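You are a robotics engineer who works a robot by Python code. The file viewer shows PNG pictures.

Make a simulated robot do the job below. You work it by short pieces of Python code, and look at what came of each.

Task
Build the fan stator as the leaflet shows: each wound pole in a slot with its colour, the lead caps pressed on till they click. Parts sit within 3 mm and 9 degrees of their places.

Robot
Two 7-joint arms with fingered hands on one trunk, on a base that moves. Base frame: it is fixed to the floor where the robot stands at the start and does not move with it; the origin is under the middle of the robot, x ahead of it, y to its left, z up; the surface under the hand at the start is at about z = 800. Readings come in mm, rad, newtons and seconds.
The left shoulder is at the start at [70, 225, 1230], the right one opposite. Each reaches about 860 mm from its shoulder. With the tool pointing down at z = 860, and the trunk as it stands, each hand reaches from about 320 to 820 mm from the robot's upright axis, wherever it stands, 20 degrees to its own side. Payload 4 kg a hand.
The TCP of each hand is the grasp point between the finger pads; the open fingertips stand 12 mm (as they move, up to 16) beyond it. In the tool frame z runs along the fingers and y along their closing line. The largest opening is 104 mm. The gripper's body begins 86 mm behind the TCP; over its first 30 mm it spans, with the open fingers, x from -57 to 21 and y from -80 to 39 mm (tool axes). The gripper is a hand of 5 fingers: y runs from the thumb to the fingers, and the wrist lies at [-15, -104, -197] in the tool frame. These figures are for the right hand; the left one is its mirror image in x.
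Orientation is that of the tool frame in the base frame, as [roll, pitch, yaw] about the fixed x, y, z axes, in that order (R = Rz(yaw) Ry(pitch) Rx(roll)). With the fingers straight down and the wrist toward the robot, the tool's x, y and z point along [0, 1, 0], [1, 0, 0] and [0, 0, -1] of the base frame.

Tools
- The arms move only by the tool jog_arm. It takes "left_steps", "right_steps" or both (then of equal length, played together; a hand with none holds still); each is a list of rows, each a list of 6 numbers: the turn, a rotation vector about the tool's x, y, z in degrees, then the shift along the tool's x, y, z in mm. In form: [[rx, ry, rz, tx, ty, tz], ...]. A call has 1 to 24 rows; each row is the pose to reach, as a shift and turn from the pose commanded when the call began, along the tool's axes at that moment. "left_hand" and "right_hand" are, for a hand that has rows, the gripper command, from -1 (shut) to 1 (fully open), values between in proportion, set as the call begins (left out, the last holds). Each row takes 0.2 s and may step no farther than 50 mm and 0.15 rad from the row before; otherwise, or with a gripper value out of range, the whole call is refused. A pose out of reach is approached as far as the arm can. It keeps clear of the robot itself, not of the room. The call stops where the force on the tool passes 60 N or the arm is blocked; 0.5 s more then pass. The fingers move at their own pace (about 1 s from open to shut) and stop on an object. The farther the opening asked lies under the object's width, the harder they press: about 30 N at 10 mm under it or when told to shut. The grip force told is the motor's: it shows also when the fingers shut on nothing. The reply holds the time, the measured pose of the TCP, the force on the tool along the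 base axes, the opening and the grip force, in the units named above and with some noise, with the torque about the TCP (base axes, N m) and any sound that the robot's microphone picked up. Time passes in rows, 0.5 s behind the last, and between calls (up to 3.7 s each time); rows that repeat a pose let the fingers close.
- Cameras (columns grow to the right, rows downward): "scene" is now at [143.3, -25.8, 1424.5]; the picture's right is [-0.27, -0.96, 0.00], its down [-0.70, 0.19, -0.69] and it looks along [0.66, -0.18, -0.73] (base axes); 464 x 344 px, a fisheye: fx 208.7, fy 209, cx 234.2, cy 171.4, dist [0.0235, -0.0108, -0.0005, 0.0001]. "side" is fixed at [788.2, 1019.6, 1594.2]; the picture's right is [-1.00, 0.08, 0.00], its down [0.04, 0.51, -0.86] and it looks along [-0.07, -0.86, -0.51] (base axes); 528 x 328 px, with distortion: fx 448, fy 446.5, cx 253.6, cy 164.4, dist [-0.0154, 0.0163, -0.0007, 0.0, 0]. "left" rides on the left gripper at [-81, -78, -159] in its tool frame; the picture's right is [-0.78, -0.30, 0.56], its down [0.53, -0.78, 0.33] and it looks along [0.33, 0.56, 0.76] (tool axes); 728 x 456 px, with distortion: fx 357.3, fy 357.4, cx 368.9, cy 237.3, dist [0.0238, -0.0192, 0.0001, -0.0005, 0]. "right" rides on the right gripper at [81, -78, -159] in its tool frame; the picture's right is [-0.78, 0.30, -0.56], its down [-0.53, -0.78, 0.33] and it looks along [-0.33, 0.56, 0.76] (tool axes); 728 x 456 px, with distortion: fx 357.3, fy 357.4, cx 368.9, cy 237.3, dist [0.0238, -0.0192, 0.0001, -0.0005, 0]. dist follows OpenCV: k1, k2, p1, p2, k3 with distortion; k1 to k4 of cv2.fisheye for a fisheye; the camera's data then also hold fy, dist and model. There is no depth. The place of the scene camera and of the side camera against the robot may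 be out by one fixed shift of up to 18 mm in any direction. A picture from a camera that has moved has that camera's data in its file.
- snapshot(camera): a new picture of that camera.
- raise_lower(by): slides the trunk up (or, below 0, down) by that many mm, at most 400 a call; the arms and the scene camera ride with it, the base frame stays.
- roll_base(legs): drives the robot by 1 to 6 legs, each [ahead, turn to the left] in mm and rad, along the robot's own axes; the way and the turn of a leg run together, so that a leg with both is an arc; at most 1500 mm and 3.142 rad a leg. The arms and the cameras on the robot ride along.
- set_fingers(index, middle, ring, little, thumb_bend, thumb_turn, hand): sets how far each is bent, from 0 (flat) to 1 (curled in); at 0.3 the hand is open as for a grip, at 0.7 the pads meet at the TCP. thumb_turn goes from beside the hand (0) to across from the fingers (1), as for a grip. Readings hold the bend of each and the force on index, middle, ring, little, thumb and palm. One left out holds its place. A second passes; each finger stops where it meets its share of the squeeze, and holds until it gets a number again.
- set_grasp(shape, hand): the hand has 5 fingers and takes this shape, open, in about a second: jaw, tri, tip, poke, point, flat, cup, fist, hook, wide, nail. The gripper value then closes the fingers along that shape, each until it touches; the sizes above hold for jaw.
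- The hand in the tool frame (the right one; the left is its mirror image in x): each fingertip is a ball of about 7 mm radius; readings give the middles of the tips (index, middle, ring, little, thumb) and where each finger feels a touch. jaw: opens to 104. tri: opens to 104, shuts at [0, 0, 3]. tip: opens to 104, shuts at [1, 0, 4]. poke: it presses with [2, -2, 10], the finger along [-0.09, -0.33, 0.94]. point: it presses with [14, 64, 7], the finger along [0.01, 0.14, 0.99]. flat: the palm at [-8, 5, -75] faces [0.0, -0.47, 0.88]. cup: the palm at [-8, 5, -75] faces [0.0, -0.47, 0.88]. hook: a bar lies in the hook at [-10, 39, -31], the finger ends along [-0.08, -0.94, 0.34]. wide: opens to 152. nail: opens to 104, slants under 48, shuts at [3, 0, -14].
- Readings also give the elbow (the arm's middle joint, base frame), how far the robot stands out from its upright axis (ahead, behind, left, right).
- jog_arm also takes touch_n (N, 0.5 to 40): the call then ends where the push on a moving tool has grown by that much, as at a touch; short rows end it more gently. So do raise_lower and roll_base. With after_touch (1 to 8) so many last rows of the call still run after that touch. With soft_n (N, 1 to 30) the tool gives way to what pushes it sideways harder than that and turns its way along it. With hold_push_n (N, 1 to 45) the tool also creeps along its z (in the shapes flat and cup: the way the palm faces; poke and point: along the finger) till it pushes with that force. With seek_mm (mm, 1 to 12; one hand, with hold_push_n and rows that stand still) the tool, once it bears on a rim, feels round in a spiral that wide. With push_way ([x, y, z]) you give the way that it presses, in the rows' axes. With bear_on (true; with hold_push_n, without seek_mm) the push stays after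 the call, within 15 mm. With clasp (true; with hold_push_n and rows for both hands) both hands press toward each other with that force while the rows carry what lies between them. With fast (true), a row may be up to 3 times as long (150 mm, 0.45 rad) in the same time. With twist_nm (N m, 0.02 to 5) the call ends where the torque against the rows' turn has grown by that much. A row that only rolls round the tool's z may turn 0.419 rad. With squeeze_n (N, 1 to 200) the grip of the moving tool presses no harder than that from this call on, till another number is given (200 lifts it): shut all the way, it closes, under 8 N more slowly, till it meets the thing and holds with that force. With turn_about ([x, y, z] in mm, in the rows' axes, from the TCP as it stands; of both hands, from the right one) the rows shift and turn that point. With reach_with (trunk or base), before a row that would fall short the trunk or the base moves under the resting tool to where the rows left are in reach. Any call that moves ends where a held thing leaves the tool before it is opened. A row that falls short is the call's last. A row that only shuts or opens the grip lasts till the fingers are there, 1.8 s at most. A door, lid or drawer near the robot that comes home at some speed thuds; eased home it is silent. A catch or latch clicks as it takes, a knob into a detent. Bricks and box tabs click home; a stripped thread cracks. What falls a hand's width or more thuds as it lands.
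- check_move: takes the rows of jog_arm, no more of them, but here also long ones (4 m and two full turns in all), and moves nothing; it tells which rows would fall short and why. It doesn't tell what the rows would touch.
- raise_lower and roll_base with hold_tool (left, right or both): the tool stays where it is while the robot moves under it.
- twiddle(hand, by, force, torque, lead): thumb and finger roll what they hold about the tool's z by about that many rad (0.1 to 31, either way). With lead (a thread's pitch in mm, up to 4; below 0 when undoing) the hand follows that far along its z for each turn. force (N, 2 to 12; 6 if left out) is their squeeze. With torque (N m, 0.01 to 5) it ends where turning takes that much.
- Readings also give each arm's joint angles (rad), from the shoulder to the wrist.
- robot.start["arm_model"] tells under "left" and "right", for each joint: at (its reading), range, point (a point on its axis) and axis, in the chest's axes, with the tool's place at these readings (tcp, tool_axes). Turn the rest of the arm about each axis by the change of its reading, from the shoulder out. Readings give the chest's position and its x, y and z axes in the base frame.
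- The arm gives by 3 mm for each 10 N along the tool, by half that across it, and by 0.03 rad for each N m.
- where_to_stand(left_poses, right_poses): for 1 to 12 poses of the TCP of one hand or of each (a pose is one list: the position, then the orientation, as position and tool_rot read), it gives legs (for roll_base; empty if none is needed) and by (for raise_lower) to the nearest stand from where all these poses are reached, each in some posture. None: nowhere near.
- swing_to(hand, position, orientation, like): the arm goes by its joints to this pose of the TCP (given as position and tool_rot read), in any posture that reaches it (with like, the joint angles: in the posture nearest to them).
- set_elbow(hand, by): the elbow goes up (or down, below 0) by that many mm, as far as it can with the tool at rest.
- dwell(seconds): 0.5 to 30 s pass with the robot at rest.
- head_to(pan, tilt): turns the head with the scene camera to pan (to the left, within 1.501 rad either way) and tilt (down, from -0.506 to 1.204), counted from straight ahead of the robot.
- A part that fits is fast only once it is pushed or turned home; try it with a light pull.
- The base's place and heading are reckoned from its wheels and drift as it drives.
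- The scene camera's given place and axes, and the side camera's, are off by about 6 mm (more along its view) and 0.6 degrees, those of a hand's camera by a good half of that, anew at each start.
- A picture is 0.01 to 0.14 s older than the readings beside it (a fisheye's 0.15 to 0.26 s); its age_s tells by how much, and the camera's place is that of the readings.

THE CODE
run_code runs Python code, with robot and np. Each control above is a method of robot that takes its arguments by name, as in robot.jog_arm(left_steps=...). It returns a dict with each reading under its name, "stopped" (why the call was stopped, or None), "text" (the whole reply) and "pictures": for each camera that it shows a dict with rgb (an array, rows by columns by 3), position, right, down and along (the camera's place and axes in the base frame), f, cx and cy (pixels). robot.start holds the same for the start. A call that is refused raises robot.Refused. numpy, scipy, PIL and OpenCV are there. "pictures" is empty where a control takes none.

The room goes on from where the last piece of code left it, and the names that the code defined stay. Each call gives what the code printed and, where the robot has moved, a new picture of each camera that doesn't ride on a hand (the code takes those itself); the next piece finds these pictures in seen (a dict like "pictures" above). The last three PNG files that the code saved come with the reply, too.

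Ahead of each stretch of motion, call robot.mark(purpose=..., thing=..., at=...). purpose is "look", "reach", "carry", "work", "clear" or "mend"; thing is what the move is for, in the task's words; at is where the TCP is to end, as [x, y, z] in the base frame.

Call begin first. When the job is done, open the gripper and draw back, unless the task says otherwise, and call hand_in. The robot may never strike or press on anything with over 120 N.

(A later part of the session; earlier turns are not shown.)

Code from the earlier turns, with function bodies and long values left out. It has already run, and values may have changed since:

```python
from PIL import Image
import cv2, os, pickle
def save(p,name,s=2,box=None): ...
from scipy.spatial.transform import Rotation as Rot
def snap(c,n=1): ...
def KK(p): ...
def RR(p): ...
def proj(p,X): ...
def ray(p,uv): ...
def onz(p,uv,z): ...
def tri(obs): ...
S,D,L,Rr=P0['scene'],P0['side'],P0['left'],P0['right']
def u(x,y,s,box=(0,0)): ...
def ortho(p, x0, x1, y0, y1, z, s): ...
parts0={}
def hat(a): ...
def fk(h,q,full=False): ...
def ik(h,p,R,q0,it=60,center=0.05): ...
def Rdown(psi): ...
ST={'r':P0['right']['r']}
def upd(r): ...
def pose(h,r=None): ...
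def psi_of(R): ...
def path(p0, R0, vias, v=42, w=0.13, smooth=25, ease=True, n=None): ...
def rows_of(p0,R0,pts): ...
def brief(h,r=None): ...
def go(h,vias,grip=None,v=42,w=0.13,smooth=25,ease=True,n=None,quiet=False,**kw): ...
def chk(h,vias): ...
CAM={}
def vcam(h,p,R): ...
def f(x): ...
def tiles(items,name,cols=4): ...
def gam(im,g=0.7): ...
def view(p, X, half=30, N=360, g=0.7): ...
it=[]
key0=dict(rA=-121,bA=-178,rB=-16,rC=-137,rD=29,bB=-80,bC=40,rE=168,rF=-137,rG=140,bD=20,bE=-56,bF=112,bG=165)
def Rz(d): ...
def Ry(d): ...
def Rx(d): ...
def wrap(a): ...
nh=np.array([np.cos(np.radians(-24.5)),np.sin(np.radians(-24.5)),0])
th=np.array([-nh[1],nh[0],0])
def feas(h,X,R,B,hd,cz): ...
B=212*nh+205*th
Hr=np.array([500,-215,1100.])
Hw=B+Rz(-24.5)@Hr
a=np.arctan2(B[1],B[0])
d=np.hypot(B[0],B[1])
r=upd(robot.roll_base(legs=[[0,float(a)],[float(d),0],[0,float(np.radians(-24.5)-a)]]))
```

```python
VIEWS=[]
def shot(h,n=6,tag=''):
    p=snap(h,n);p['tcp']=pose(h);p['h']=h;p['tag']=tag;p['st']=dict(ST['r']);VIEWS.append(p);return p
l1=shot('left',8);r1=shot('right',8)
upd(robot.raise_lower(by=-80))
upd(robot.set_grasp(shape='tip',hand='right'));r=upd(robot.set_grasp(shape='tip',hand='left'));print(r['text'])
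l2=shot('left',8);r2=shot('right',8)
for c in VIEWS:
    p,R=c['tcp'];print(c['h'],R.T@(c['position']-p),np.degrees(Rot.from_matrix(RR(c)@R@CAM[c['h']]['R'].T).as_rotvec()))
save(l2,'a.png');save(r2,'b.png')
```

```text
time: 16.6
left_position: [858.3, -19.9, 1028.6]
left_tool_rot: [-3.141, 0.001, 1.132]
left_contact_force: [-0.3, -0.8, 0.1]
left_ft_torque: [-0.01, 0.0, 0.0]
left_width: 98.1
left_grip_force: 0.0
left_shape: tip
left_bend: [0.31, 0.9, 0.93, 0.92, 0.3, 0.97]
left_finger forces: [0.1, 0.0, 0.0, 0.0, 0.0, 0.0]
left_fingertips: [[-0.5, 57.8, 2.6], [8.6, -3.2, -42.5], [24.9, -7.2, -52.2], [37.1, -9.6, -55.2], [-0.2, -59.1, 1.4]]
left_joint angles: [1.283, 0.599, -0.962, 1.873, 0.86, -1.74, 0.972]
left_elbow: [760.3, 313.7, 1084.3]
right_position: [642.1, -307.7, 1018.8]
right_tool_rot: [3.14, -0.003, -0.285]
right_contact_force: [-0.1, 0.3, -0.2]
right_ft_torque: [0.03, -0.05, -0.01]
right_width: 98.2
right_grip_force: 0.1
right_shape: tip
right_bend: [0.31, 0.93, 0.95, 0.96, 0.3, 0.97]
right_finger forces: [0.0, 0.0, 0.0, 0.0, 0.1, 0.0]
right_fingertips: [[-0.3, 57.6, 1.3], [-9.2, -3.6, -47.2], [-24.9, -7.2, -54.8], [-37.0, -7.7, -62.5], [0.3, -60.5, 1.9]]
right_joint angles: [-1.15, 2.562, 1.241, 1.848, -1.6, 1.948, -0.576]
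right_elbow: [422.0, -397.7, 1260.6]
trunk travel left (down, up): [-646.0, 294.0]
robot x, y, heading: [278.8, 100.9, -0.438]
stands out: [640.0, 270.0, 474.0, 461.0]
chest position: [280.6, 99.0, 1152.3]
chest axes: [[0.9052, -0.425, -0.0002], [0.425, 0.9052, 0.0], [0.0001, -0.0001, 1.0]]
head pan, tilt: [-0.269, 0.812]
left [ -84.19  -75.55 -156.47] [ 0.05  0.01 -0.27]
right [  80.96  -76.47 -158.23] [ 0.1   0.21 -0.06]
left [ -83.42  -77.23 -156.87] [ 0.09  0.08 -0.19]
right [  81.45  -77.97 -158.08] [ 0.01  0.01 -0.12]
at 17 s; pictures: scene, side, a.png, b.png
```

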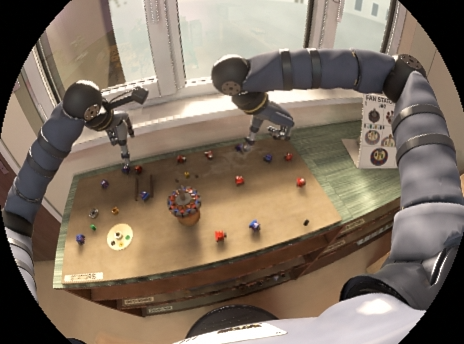

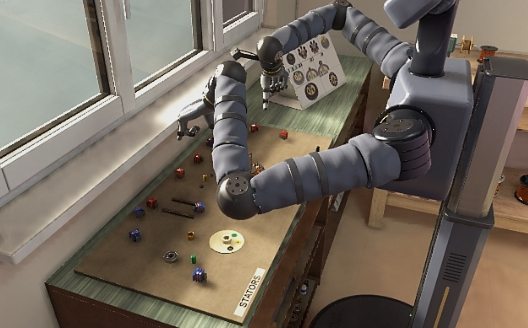

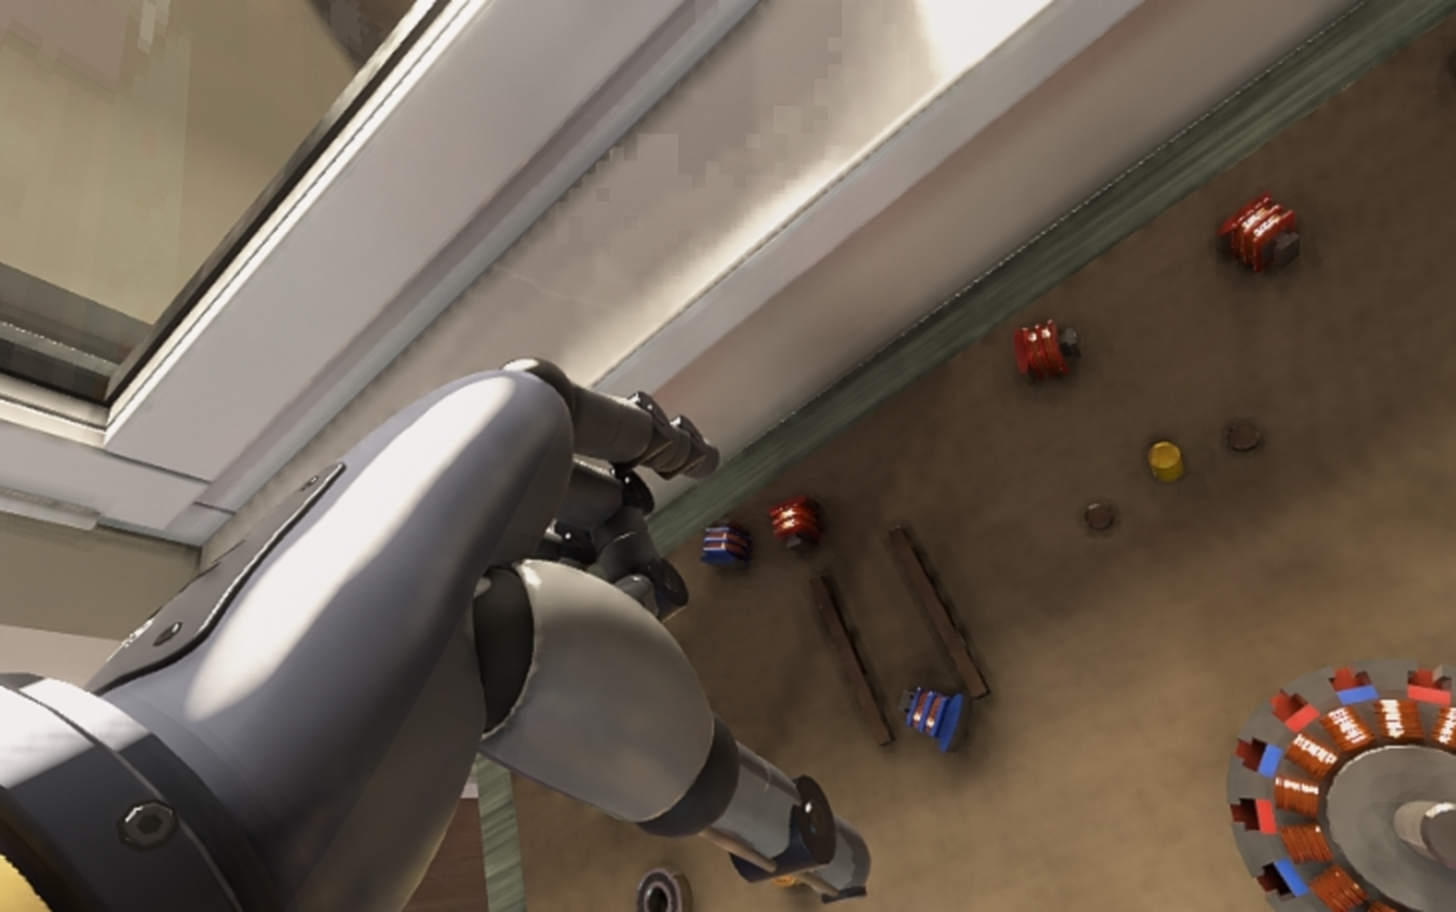

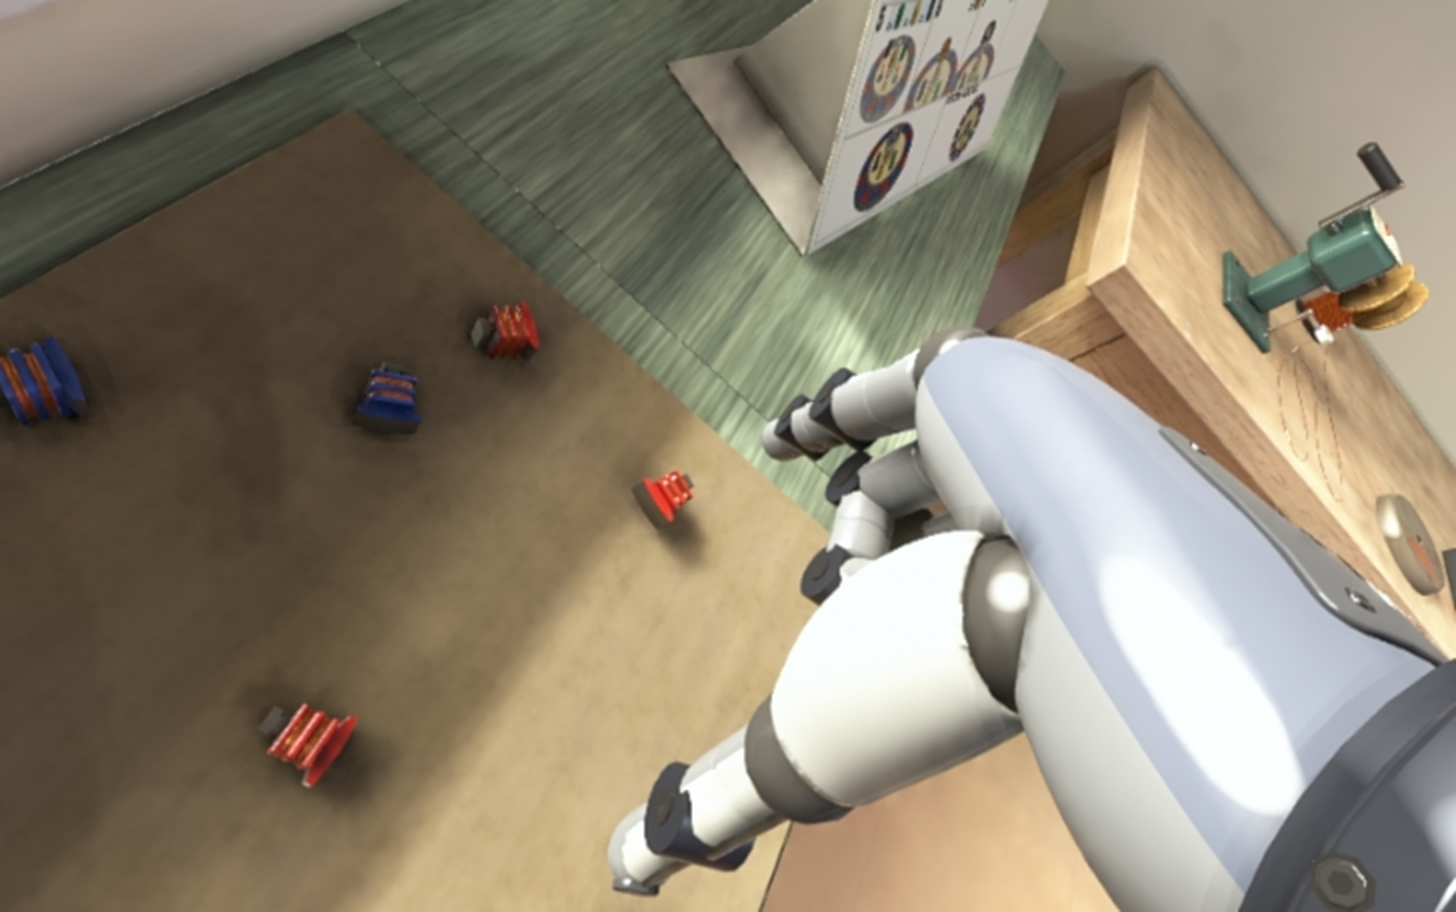

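```python
for a,b in [((465,165),(33,768)),((487,186),(40,792))]:
    X,e=tri([(L,u(*a,2)),(D,u(*b,3))]);print(X,e,X@nh,X@th)
for c in VIEWS: print(c['h'],c['position'],c['tcp'][0],c['along'].round(4).tolist(),c['st']['chest position'])
for i in range(3):
    c=robot.snapshot(camera='left')['pictures']['left'];print(c['position'].tolist(),c['along'].tolist(),c['age_s'])
save(l1,'a.png');save(l2,'b.png',10,(605,320,728,456))
```

```text
[1209.37  330.98  986.14] [array([-1.4, -3.4]), array([1.8, 2.7])] 963.2188496528578 802.697735389524
[1208.98  331.71  961.47] [array([-2.2, -5.3]), array([3. , 4.2])] 962.5731454489861 803.1972994164033
left [ 753.2  -62.7 1264.8] [ 857.3  -18.9 1108.2] [0.6439, 0.0642, -0.7624] [282.1, 99.5, 1231.1]
right [ 741.6 -255.5 1256.1] [ 642.7 -306.8 1097.9] [-0.4734, -0.4414, -0.7622] [282.1, 99.5, 1231.1]
left [ 753.1  -62.5 1185.6] [ 858.3  -19.9 1028.6] [0.6442, 0.0667, -0.7619] [280.6, 99.0, 1152.3]
right [ 741.8 -255.4 1177. ] [ 642.1 -307.7 1018.8] [-0.4755, -0.4415, -0.7609] [280.6, 99.0, 1152.3]
[753.1, -62.5, 1185.6] [0.6442, 0.0667, -0.7619] 0.023
[753.1, -62.5, 1185.6] [0.6442, 0.0667, -0.7619] 0.023
[753.1, -62.5, 1185.6] [0.6442, 0.0667, -0.7619] 0.023
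at 17 s; pictures: a.png, b.png
```

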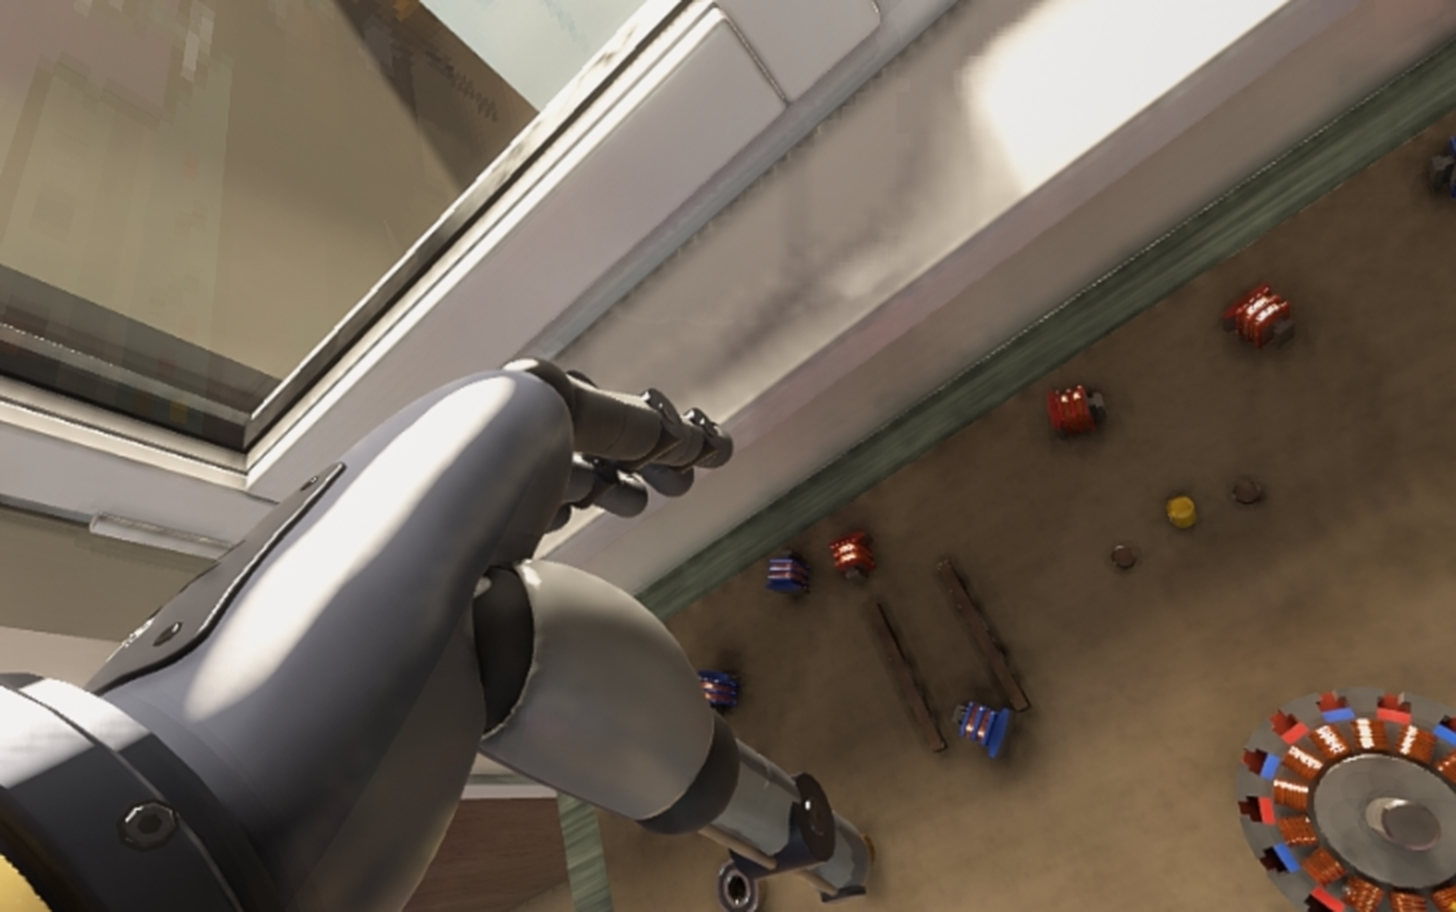

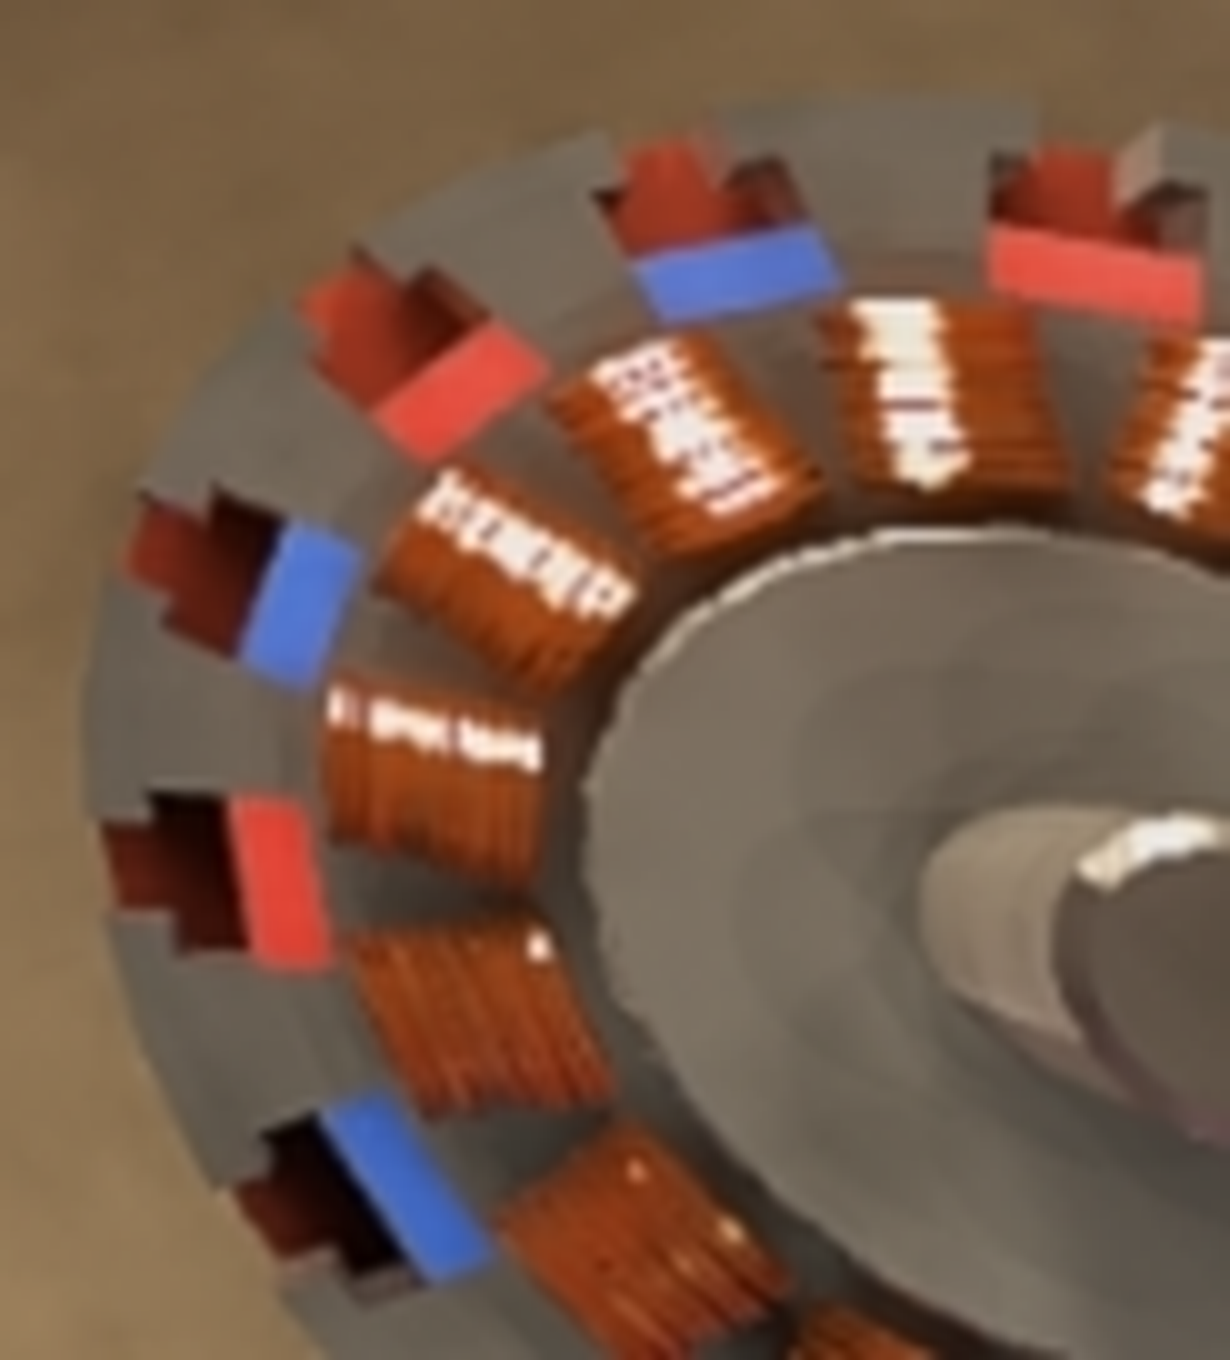

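```python
def crop(p,c,hw=30,s=8,g=0.7):
    M=np.array([[s,0,-(c[0]-hw)*s],[0,s,-(c[1]-hw)*s]],float)
    return gam(cv2.warpAffine(p['rgb'],M,(int(2*hw*s),int(2*hw*s)),flags=cv2.INTER_LANCZOS4),g)
it=[crop(r2,(154,372),32,8),crop(r2,(252,165),32,8),crop(r2,(194,200),32,8),crop(l2,(629,117),32,8),crop(l2,(522,175),32,8),crop(l2,(466,358),32,8),crop(r2,(331,248),32,8),crop(r2,(20,190),32,8),crop(l2,(397,260),32,8)]
tiles(it,'a.png',3);save(r1,'b.png')
```

```text
at 17 s; pictures: a.png, b.png
```

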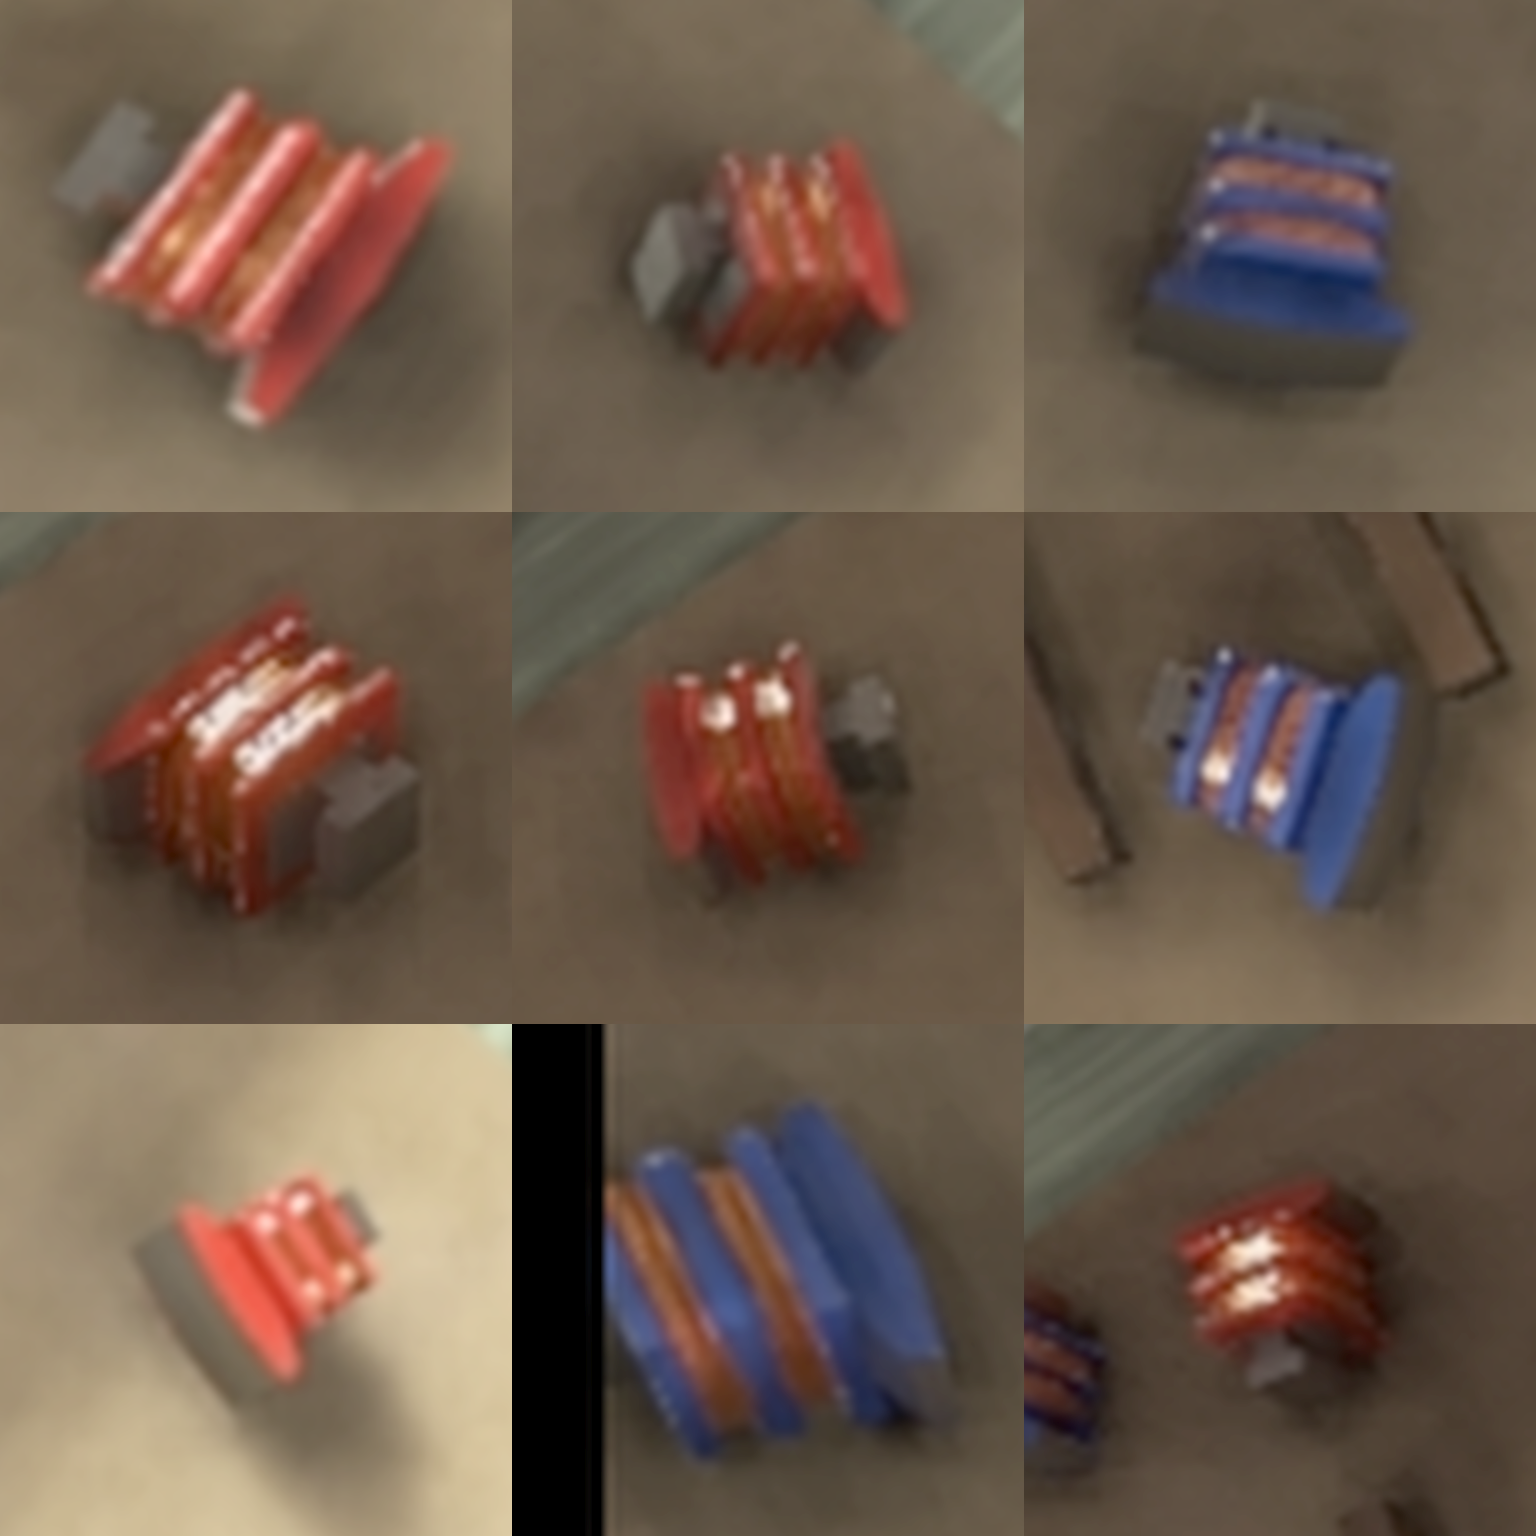

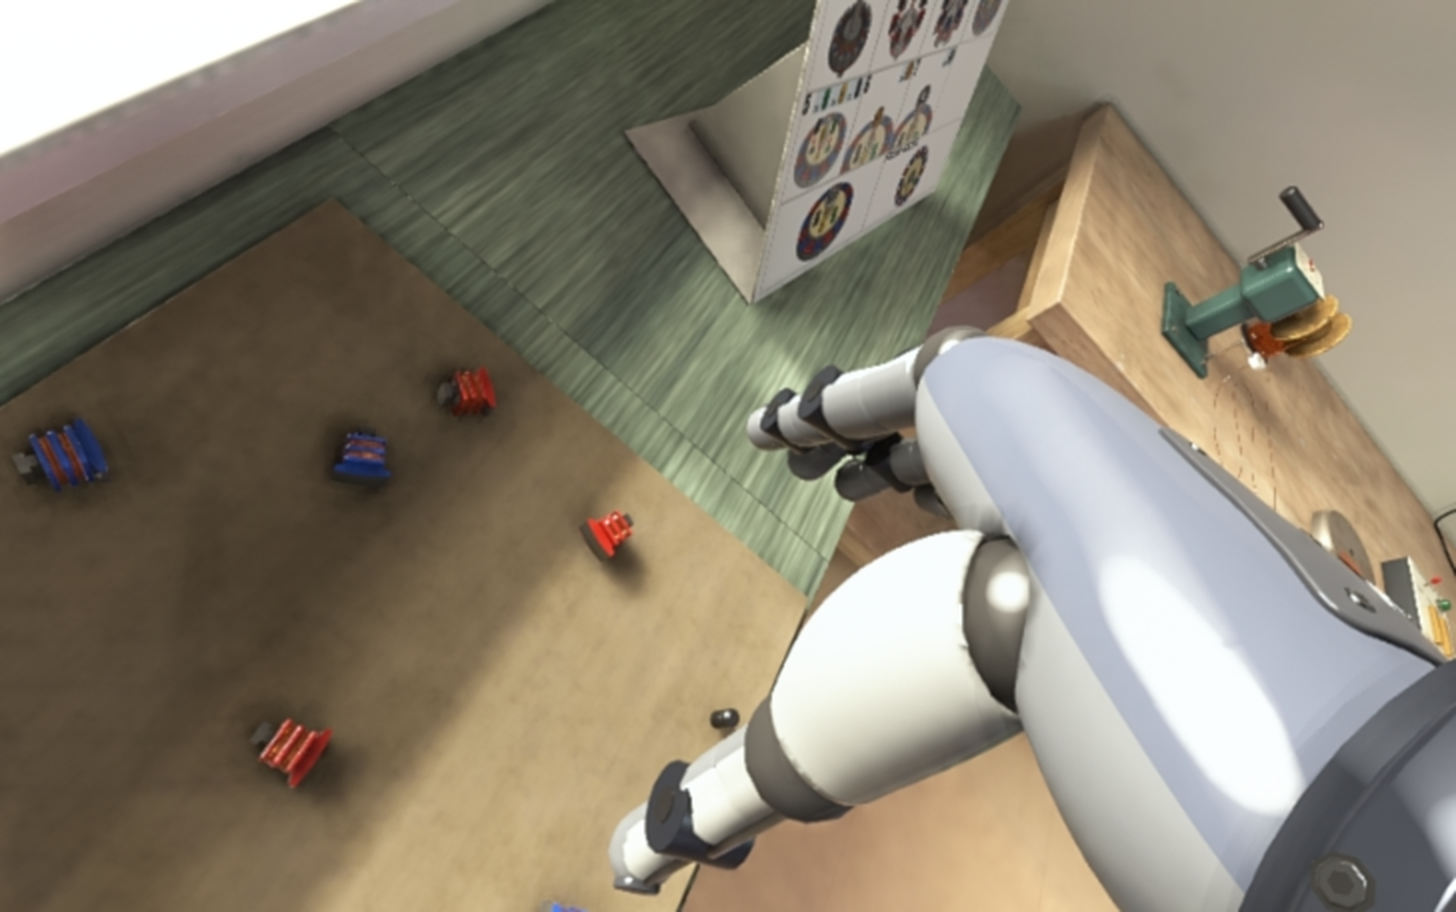

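```python
HD=-25.1;CH=np.array([281.2,99.4,1152.0])
def toc(p,R): Q=Rz(HD);return Q.T@(np.array(p)-CH),Q.T@R
def fkw(h,q): p,R=fk(h,q);Q=Rz(HD);return CH+Q@p,Q@R
XB=onz(r2,(157,372),843);print(XB,onz(r1,(147,375),843))
for c,uv in [(r2,[(154,372),(252,165),(194,200),(331,248)]),(r1,[(146,375),(235,195),(181,227),(303,267)])]:
    print([onz(c,q,840).round(1).tolist() for q in uv])
print(parts0['rB'],parts0['rD'],parts0['bB'],parts0['rC'])
ph=XB+[0,0,75];Rh=Rdown(-16-90)
q0=np.array(ST['r']['right_joint angles'])
for seed in ([1.2,1.2,-.7,1.6,-2.1,1.8,-1.3],[1.2,1.2,-.7,1.6,1.0,-1.8,1.9]):
    q,ep,er,mg=ik('right',*toc(ph,Rh),seed);print(q,ep,er,mg,fk('right',q,True)[2][3])
    print(np.array([fkw('right',q0+(q-q0)*t)[0] for t in np.linspace(0,1,8)]).round())
print(chk('right',[(ph,Rh)]))
```

```text
[ 715.29 -274.82  843.  ] [ 717.07 -275.79  843.  ]
[[717.1, -274.8, 840.0], [685.4, -487.6, 840.0], [727.9, -426.1, 840.0], [580.9, -421.2, 840.0]]
[[717.7, -275.9, 840.0], [684.0, -490.0, 840.0], [729.4, -429.0, 840.0], [580.9, -421.3, 840.0]]
[ 709.45 -272.37  838.  ] [ 676.74 -486.34  838.  ] [ 722.42 -425.21  838.  ] [ 569.24 -419.11  838.  ]
[ 1.86  0.29 -2.09  1.56 -1.61  1.7  -0.55] 2.21980646867526e-13 3.3496489930344305e-16 0.3045463799668817 [ 380.   -304.08   82.58]
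[[ 642. -307. 1018.]
 [ 535. -488. 1072.]
 [ 410. -565. 1033.]
 [ 384. -542.  921.]
 [ 471. -451.  834.]
 [ 586. -336.  821.]
 [ 663. -259.  851.]
 [ 715. -275.  918.]]
[ 1.82  0.32 -2.03  1.56  1.48 -1.75  2.59] 2.6812987050722663e-13 8.518930404056128e-16 0.2527175104656634 [ 381.44 -310.93   69.2 ]
[[ 642. -307. 1018.]
 [ 622. -388. 1039.]
 [ 626. -469. 1086.]
 [ 632. -559. 1086.]
 [ 692. -565.  999.]
 [ 790. -429.  911.]
 [ 797. -276.  873.]
 [ 715. -275.  918.]]
right hand would fall short: row 1, 2 (row 1: joint 1, 2 at its end (1 is at the shoulder); short by 62.0 mm and 0.0 rad; another posture of the arm reaches the last pose; with reach_with the robot looks for a place from which the rows are in reach)
right fingertips at the last pose, as now bent (base frame): [[699.0, -331.0, 915.0], [707.0, -270.0, 964.0], [692.0, -261.0, 972.0], [681.0, -257.0, 979.0], [731.0, -217.0, 915.0]]
at 17 s; pictures: scene, side
```

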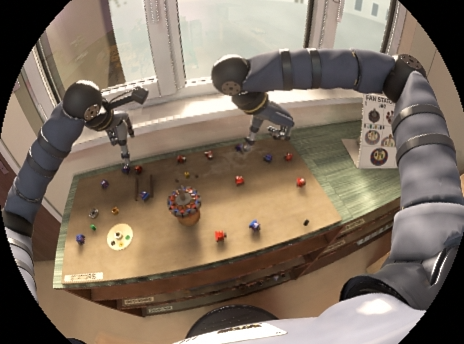

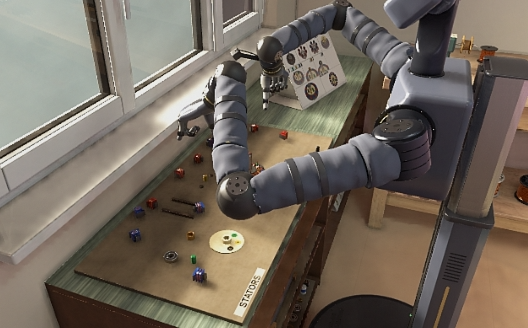

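```python
print(XB@nh,XB@th)
for zt in [960,1010]:
  ph=np.r_[XB[:2],zt]
  for seed in ([1.2,1.2,-.7,1.6,-2.1,1.8,-1.3],[1.2,1.2,-.7,1.6,1.0,-1.8,1.9],[1.8,.4,-2,1.6,1.4,-1.8,2.5]):
    for cen in (0,0.05):
      q,ep,er,mg=ik('right',*toc(ph,Rh),seed,60,cen)
      pa=np.array([fkw('right',q0+(q-q0)*t)[0] for t in np.linspace(0,1,30)])
      print(zt,q,round(ep,1),round(mg,2),fk('right',q,True)[2][3],'minz',pa[:,2].min().round(),'dev',np.linalg.norm(pa-(pa[0]+pa[-1])/2,axis=1).max().round(),'nmax',(pa@nh).max().round())
```

```text
764.8472170284441 46.55096157521668
960 [ 1.71  0.38 -1.75  1.57 -1.8   1.99 -0.62] 0.0 0.02 [ 380.8  -329.15   41.39] minz 849.0 dev 419.0 nmax 765.0
960 [ 1.96  0.29 -2.1   1.57 -1.54  1.72 -0.59] 0.0 0.28 [ 370.39 -303.82  112.85] minz 846.0 dev 398.0 nmax 765.0
960 [ 1.71  0.38 -1.75  1.57  1.35 -1.99  2.52] 0.0 0.02 [ 380.77 -329.22   41.44] minz 911.0 dev 351.0 nmax 903.0
960 [ 1.93  0.31 -2.06  1.57  1.58 -1.76  2.55] 0.0 0.25 [ 372.11 -308.27  104.77] minz 912.0 dev 301.0 nmax 906.0
960 [ 1.84  0.35 -1.93  1.57  1.48 -1.86  2.54] 0.0 0.15 [ 376.67 -319.52   78.69] minz 912.0 dev 322.0 nmax 906.0
960 [ 1.93  0.31 -2.06  1.57  1.58 -1.76  2.55] 0.0 0.25 [ 372.1  -308.26  104.8 ] minz 912.0 dev 301.0 nmax 906.0
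1010 [ 1.86  0.37 -1.8   1.55 -1.68  1.99 -0.65] 0.0 0.02 [ 372.92 -325.75   85.21] minz 879.0 dev 410.0 nmax 765.0
1010 [ 2.07  0.29 -2.11  1.55 -1.45  1.76 -0.65] 0.0 0.25 [ 356.46 -301.86  145.7 ] minz 875.0 dev 392.0 nmax 765.0
1010 [ 1.86  0.37 -1.8   1.55  1.47 -1.99  2.49] 0.0 0.02 [ 372.88 -325.83   85.26] minz 957.0 dev 351.0 nmax 915.0
1010 [ 2.06  0.3  -2.08  1.55  1.67 -1.77  2.49] 0.0 0.23 [ 357.98 -304.58  141.17] minz 957.0 dev 305.0 nmax 917.0
1010 [ 1.92  0.35 -1.89  1.55  1.53 -1.92  2.49] 0.0 0.09 [ 368.72 -320.81  103.76] minz 958.0 dev 336.0 nmax 916.0
1010 [ 2.06  0.3  -2.08  1.55  1.67 -1.77  2.49] 0.0 0.23 [ 357.98 -304.57  141.17] minz 957.0 dev 305.0 nmax 917.0
at 17 s; pictures: none, as the robot has not moved
```

```python
def eul(R): return Rot.from_matrix(R).as_euler('xyz').tolist()
ph=np.array([660,-255,1025.])
q,ep,er,mg=ik('right',*toc(ph,Rh),[1.8,.4,-2,1.6,1.4,-1.8,2.5]);print(q,mg)
robot.mark(purpose='reach',thing='red pole',at=[716,-275,840])
try:
    r=upd(robot.swing_to(hand='right',position=ph.tolist(),orientation=eul(Rh),like=q.tolist()));print(r['text'])
except robot.Refused as e: print('refused',e)
```

```text
[ 2.2   0.35 -2.13  1.79  1.78 -1.75  2.62] 0.26109635589161884
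time: 23.4
left_position: [858.7, -20.2, 1028.9]
left_tool_rot: [-3.141, 0.001, 1.13]
left_contact_force: [0.3, -0.2, 0.1]
left_ft_torque: [0.01, -0.02, -0.01]
left_width: 98.4
left_grip_force: 0.0
left_shape: tip
left_bend: [0.31, 0.93, 0.95, 0.96, 0.3, 0.97]
left_finger forces: [0.1, 0.0, 0.0, 0.0, 0.0, 0.2]
left_fingertips: [[-0.5, 57.8, 2.6], [9.2, -2.9, -47.1], [25.2, -7.3, -55.3], [37.4, -8.6, -61.5], [-0.5, -60.3, 2.2]]
left_joint angles: [1.285, 0.597, -0.96, 1.871, 0.86, -1.742, 0.97]
left_elbow: [760.3, 313.7, 1084.3]
right_position: [660.3, -255.9, 1024.7]
right_tool_rot: [3.14, 0.004, -0.28]
right_contact_force: [0.2, 1.1, -0.3]
right_ft_torque: [-0.02, -0.01, -0.02]
right_width: 98.2
right_grip_force: 0.0
right_shape: tip
right_bend: [0.31, 0.93, 0.95, 0.96, 0.3, 0.97]
right_finger forces: [0.1, 0.0, 0.1, 0.0, 0.0, 0.0]
right_fingertips: [[-0.3, 57.6, 1.3], [-9.2, -3.6, -47.2], [-24.9, -7.2, -54.8], [-36.6, -8.3, -62.3], [0.3, -60.5, 1.9]]
right_joint angles: [2.162, 0.361, -2.084, 1.785, 1.759, -1.785, 2.621]
right_elbow: [446.5, -339.4, 1318.5]
trunk travel left (down, up): [-646.0, 294.0]
robot x, y, heading: [278.8, 100.9, -0.438]
stands out: [640.0, 270.0, 474.0, 396.0]
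chest position: [280.8, 99.0, 1151.8]
chest axes: [[0.9052, -0.425, -0.0003], [0.425, 0.9052, -0.0001], [0.0004, 0.0, 1.0]]
head pan, tilt: [-0.269, 0.812]
at 23 s; pictures: scene, side
```

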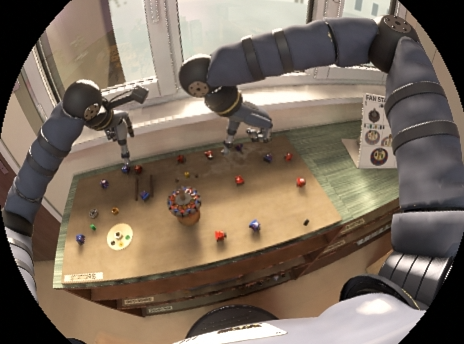

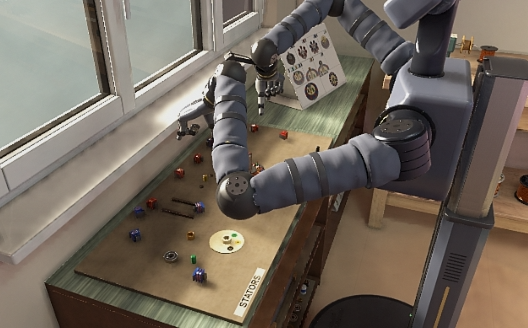

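```python
r3=shot('right',6)
MT={'right':np.array([81.3,-77.8,-158.3]),'left':np.array([-83.8,-76.6,-157.5])}
for h in MT:
    Ms=[Rot.from_matrix(RR(c)@c['tcp'][1]) for c in VIEWS if c['h']==h]+[Rot.from_matrix(CAM[h]['R'])]
    CAM[h]['R']=Rot.concatenate(Ms).mean().as_matrix();CAM[h]['t']=MT[h]
def tcp_from(c,h):
    R=Rot.from_matrix(RR(c).T@CAM[h]['R']).as_matrix();return c['position']-R@CAM[h]['t'],R
def pose_r(h,r=None):
    r=r or ST['r']; return np.array(r[h+'_position'],float),Rot.from_euler('xyz',r[h+'_tool_rot']).as_matrix()
PAIRS={'left':[],'right':[]}
def pose(h,r=None):
    k='pose_'+h
    if k not in ST['r']:
        c=robot.snapshot(camera=h)['pictures'][h];ST['r'][k]=tcp_from(c,h)
        p,R=pose_r(h);PAIRS[h].append(np.r_[R.T@(c['position']-p),np.degrees(Rot.from_matrix(CAM[h]['R'].T@RR(c)@R).as_rotvec())])
    return ST['r'][k]
for c in VIEWS: c['tcp']=tcp_from(c,c['h'])
tg=[((716,-275,890),Rh)]
print(chk('right',tg))
go('right',tg,grip=-0.1)
r4=shot('right',8);print(PAIRS,ST['r']['right_fingertips'],ST['r']['right_joint angles'])
save(r4,'a.png');Image.fromarray(crop(r4,(335,315),60,10)).save('b.png')
```

```text
every row is in reach
right fingertips at the last pose, as now bent (base frame): [[700.0, -333.0, 888.0], [708.0, -271.0, 937.0], [693.0, -263.0, 945.0], [682.0, -258.0, 952.0], [732.0, -219.0, 888.0]]
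right t 25.2 p [ 717.15 -277.89  889.44] psi -106.0 z [ 0.  0. -1.] F [0.2, -0.2, -0.2] T [-0.03, -0.02, -0.03] w 44.2 g 0.1 stop None
{'left': [], 'right': [array([  81.11,  -80.59, -158.95,   -0.01,   -0.01,    0.07]), array([  82.78,  -77.53, -159.21,   -0.06,    0.15,    0.05])]} [[-0.1, 30.4, 4.1], [-9.2, -3.6, -47.2], [-24.8, -7.0, -56.3], [-36.1, -8.3, -61.9], [0.1, -30.7, 3.3]] [1.862, 0.25, -2.199, 1.539, 1.557, -1.593, 2.613]
at 25 s; pictures: scene, side, a.png, b.png
```

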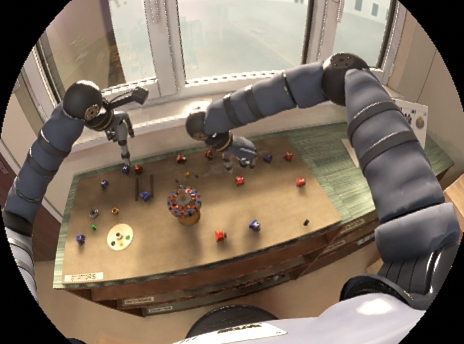

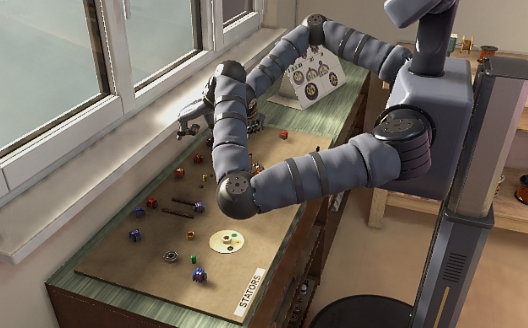

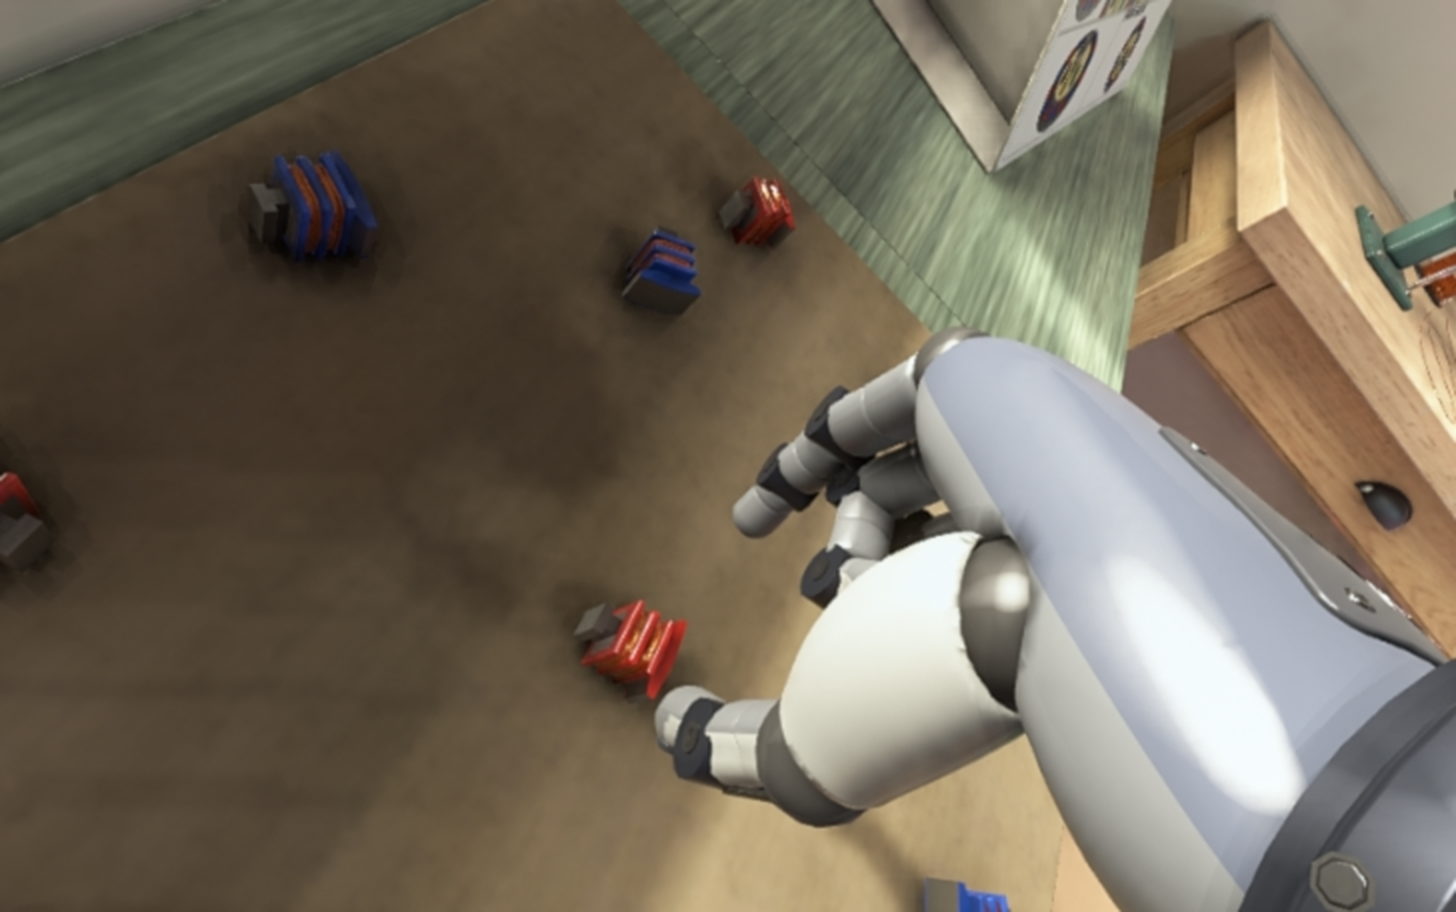

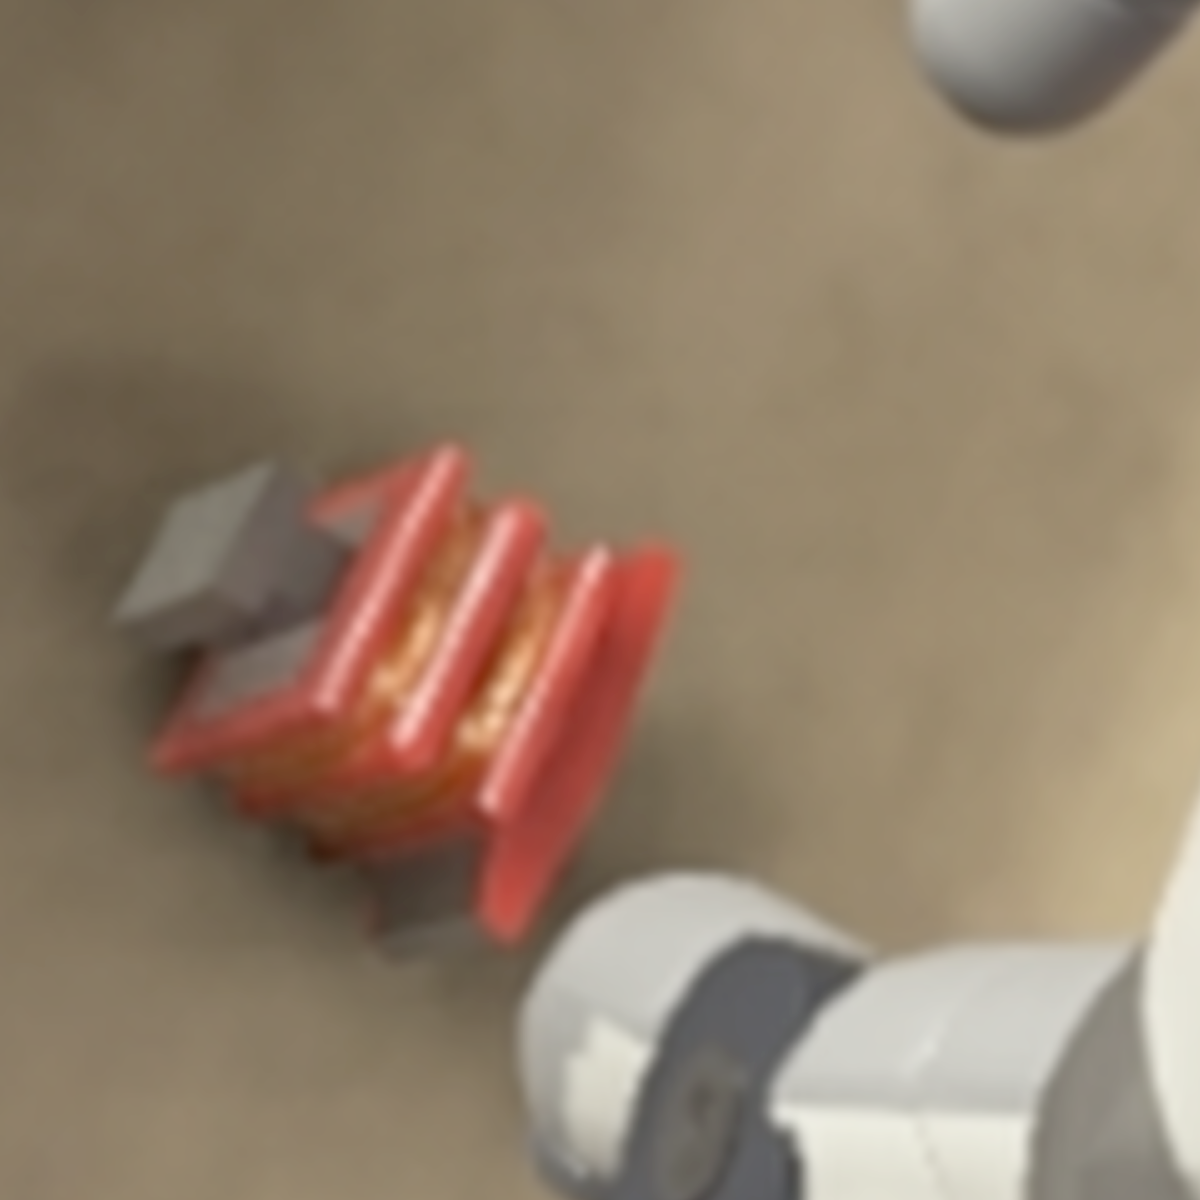

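```python
def hp(im,s1=1.0,s2=6):
    g=np.log(im.astype(np.float32).mean(2)+8);return cv2.GaussianBlur(g,(0,0),s1)-cv2.GaussianBlur(g,(0,0),s2)
it=[np.repeat(np.clip(128+hp(ortho(c,600,900,-520,-180,822,1.6),1.5,9)*3500,0,255).astype(np.uint8)[...,None],3,2) for c in [r1,r2,r3,r4,Rr]]
tiles(it,'a.png',3)
for c in [r1,r2,r3,r4]: print(c['tcp'][0],c['st']['right_position'],fkw('right',np.array(c['st']['right_joint angles']))[0],c['st']['chest position'])
```

```text
[ 642.31 -307.72 1097.56] [642.7, -306.8, 1097.9] [ 642.52 -306.85 1019.24] [282.1, 99.5, 1231.1]
[ 642.12 -307.64 1018.71] [642.1, -307.7, 1018.8] [ 642.49 -306.93 1018.46] [280.6, 99.0, 1152.3]
[ 661.   -253.27 1025.31] [660.3, -255.9, 1024.7] [ 661.25 -254.51 1025.43] [280.8, 99.0, 1151.8]
[ 717.15 -277.89  889.44] [716.1, -277.4, 888.4] [ 717.22 -276.68  888.06] [280.9, 100.3, 1152.9]
at 25 s; pictures: a.png
```

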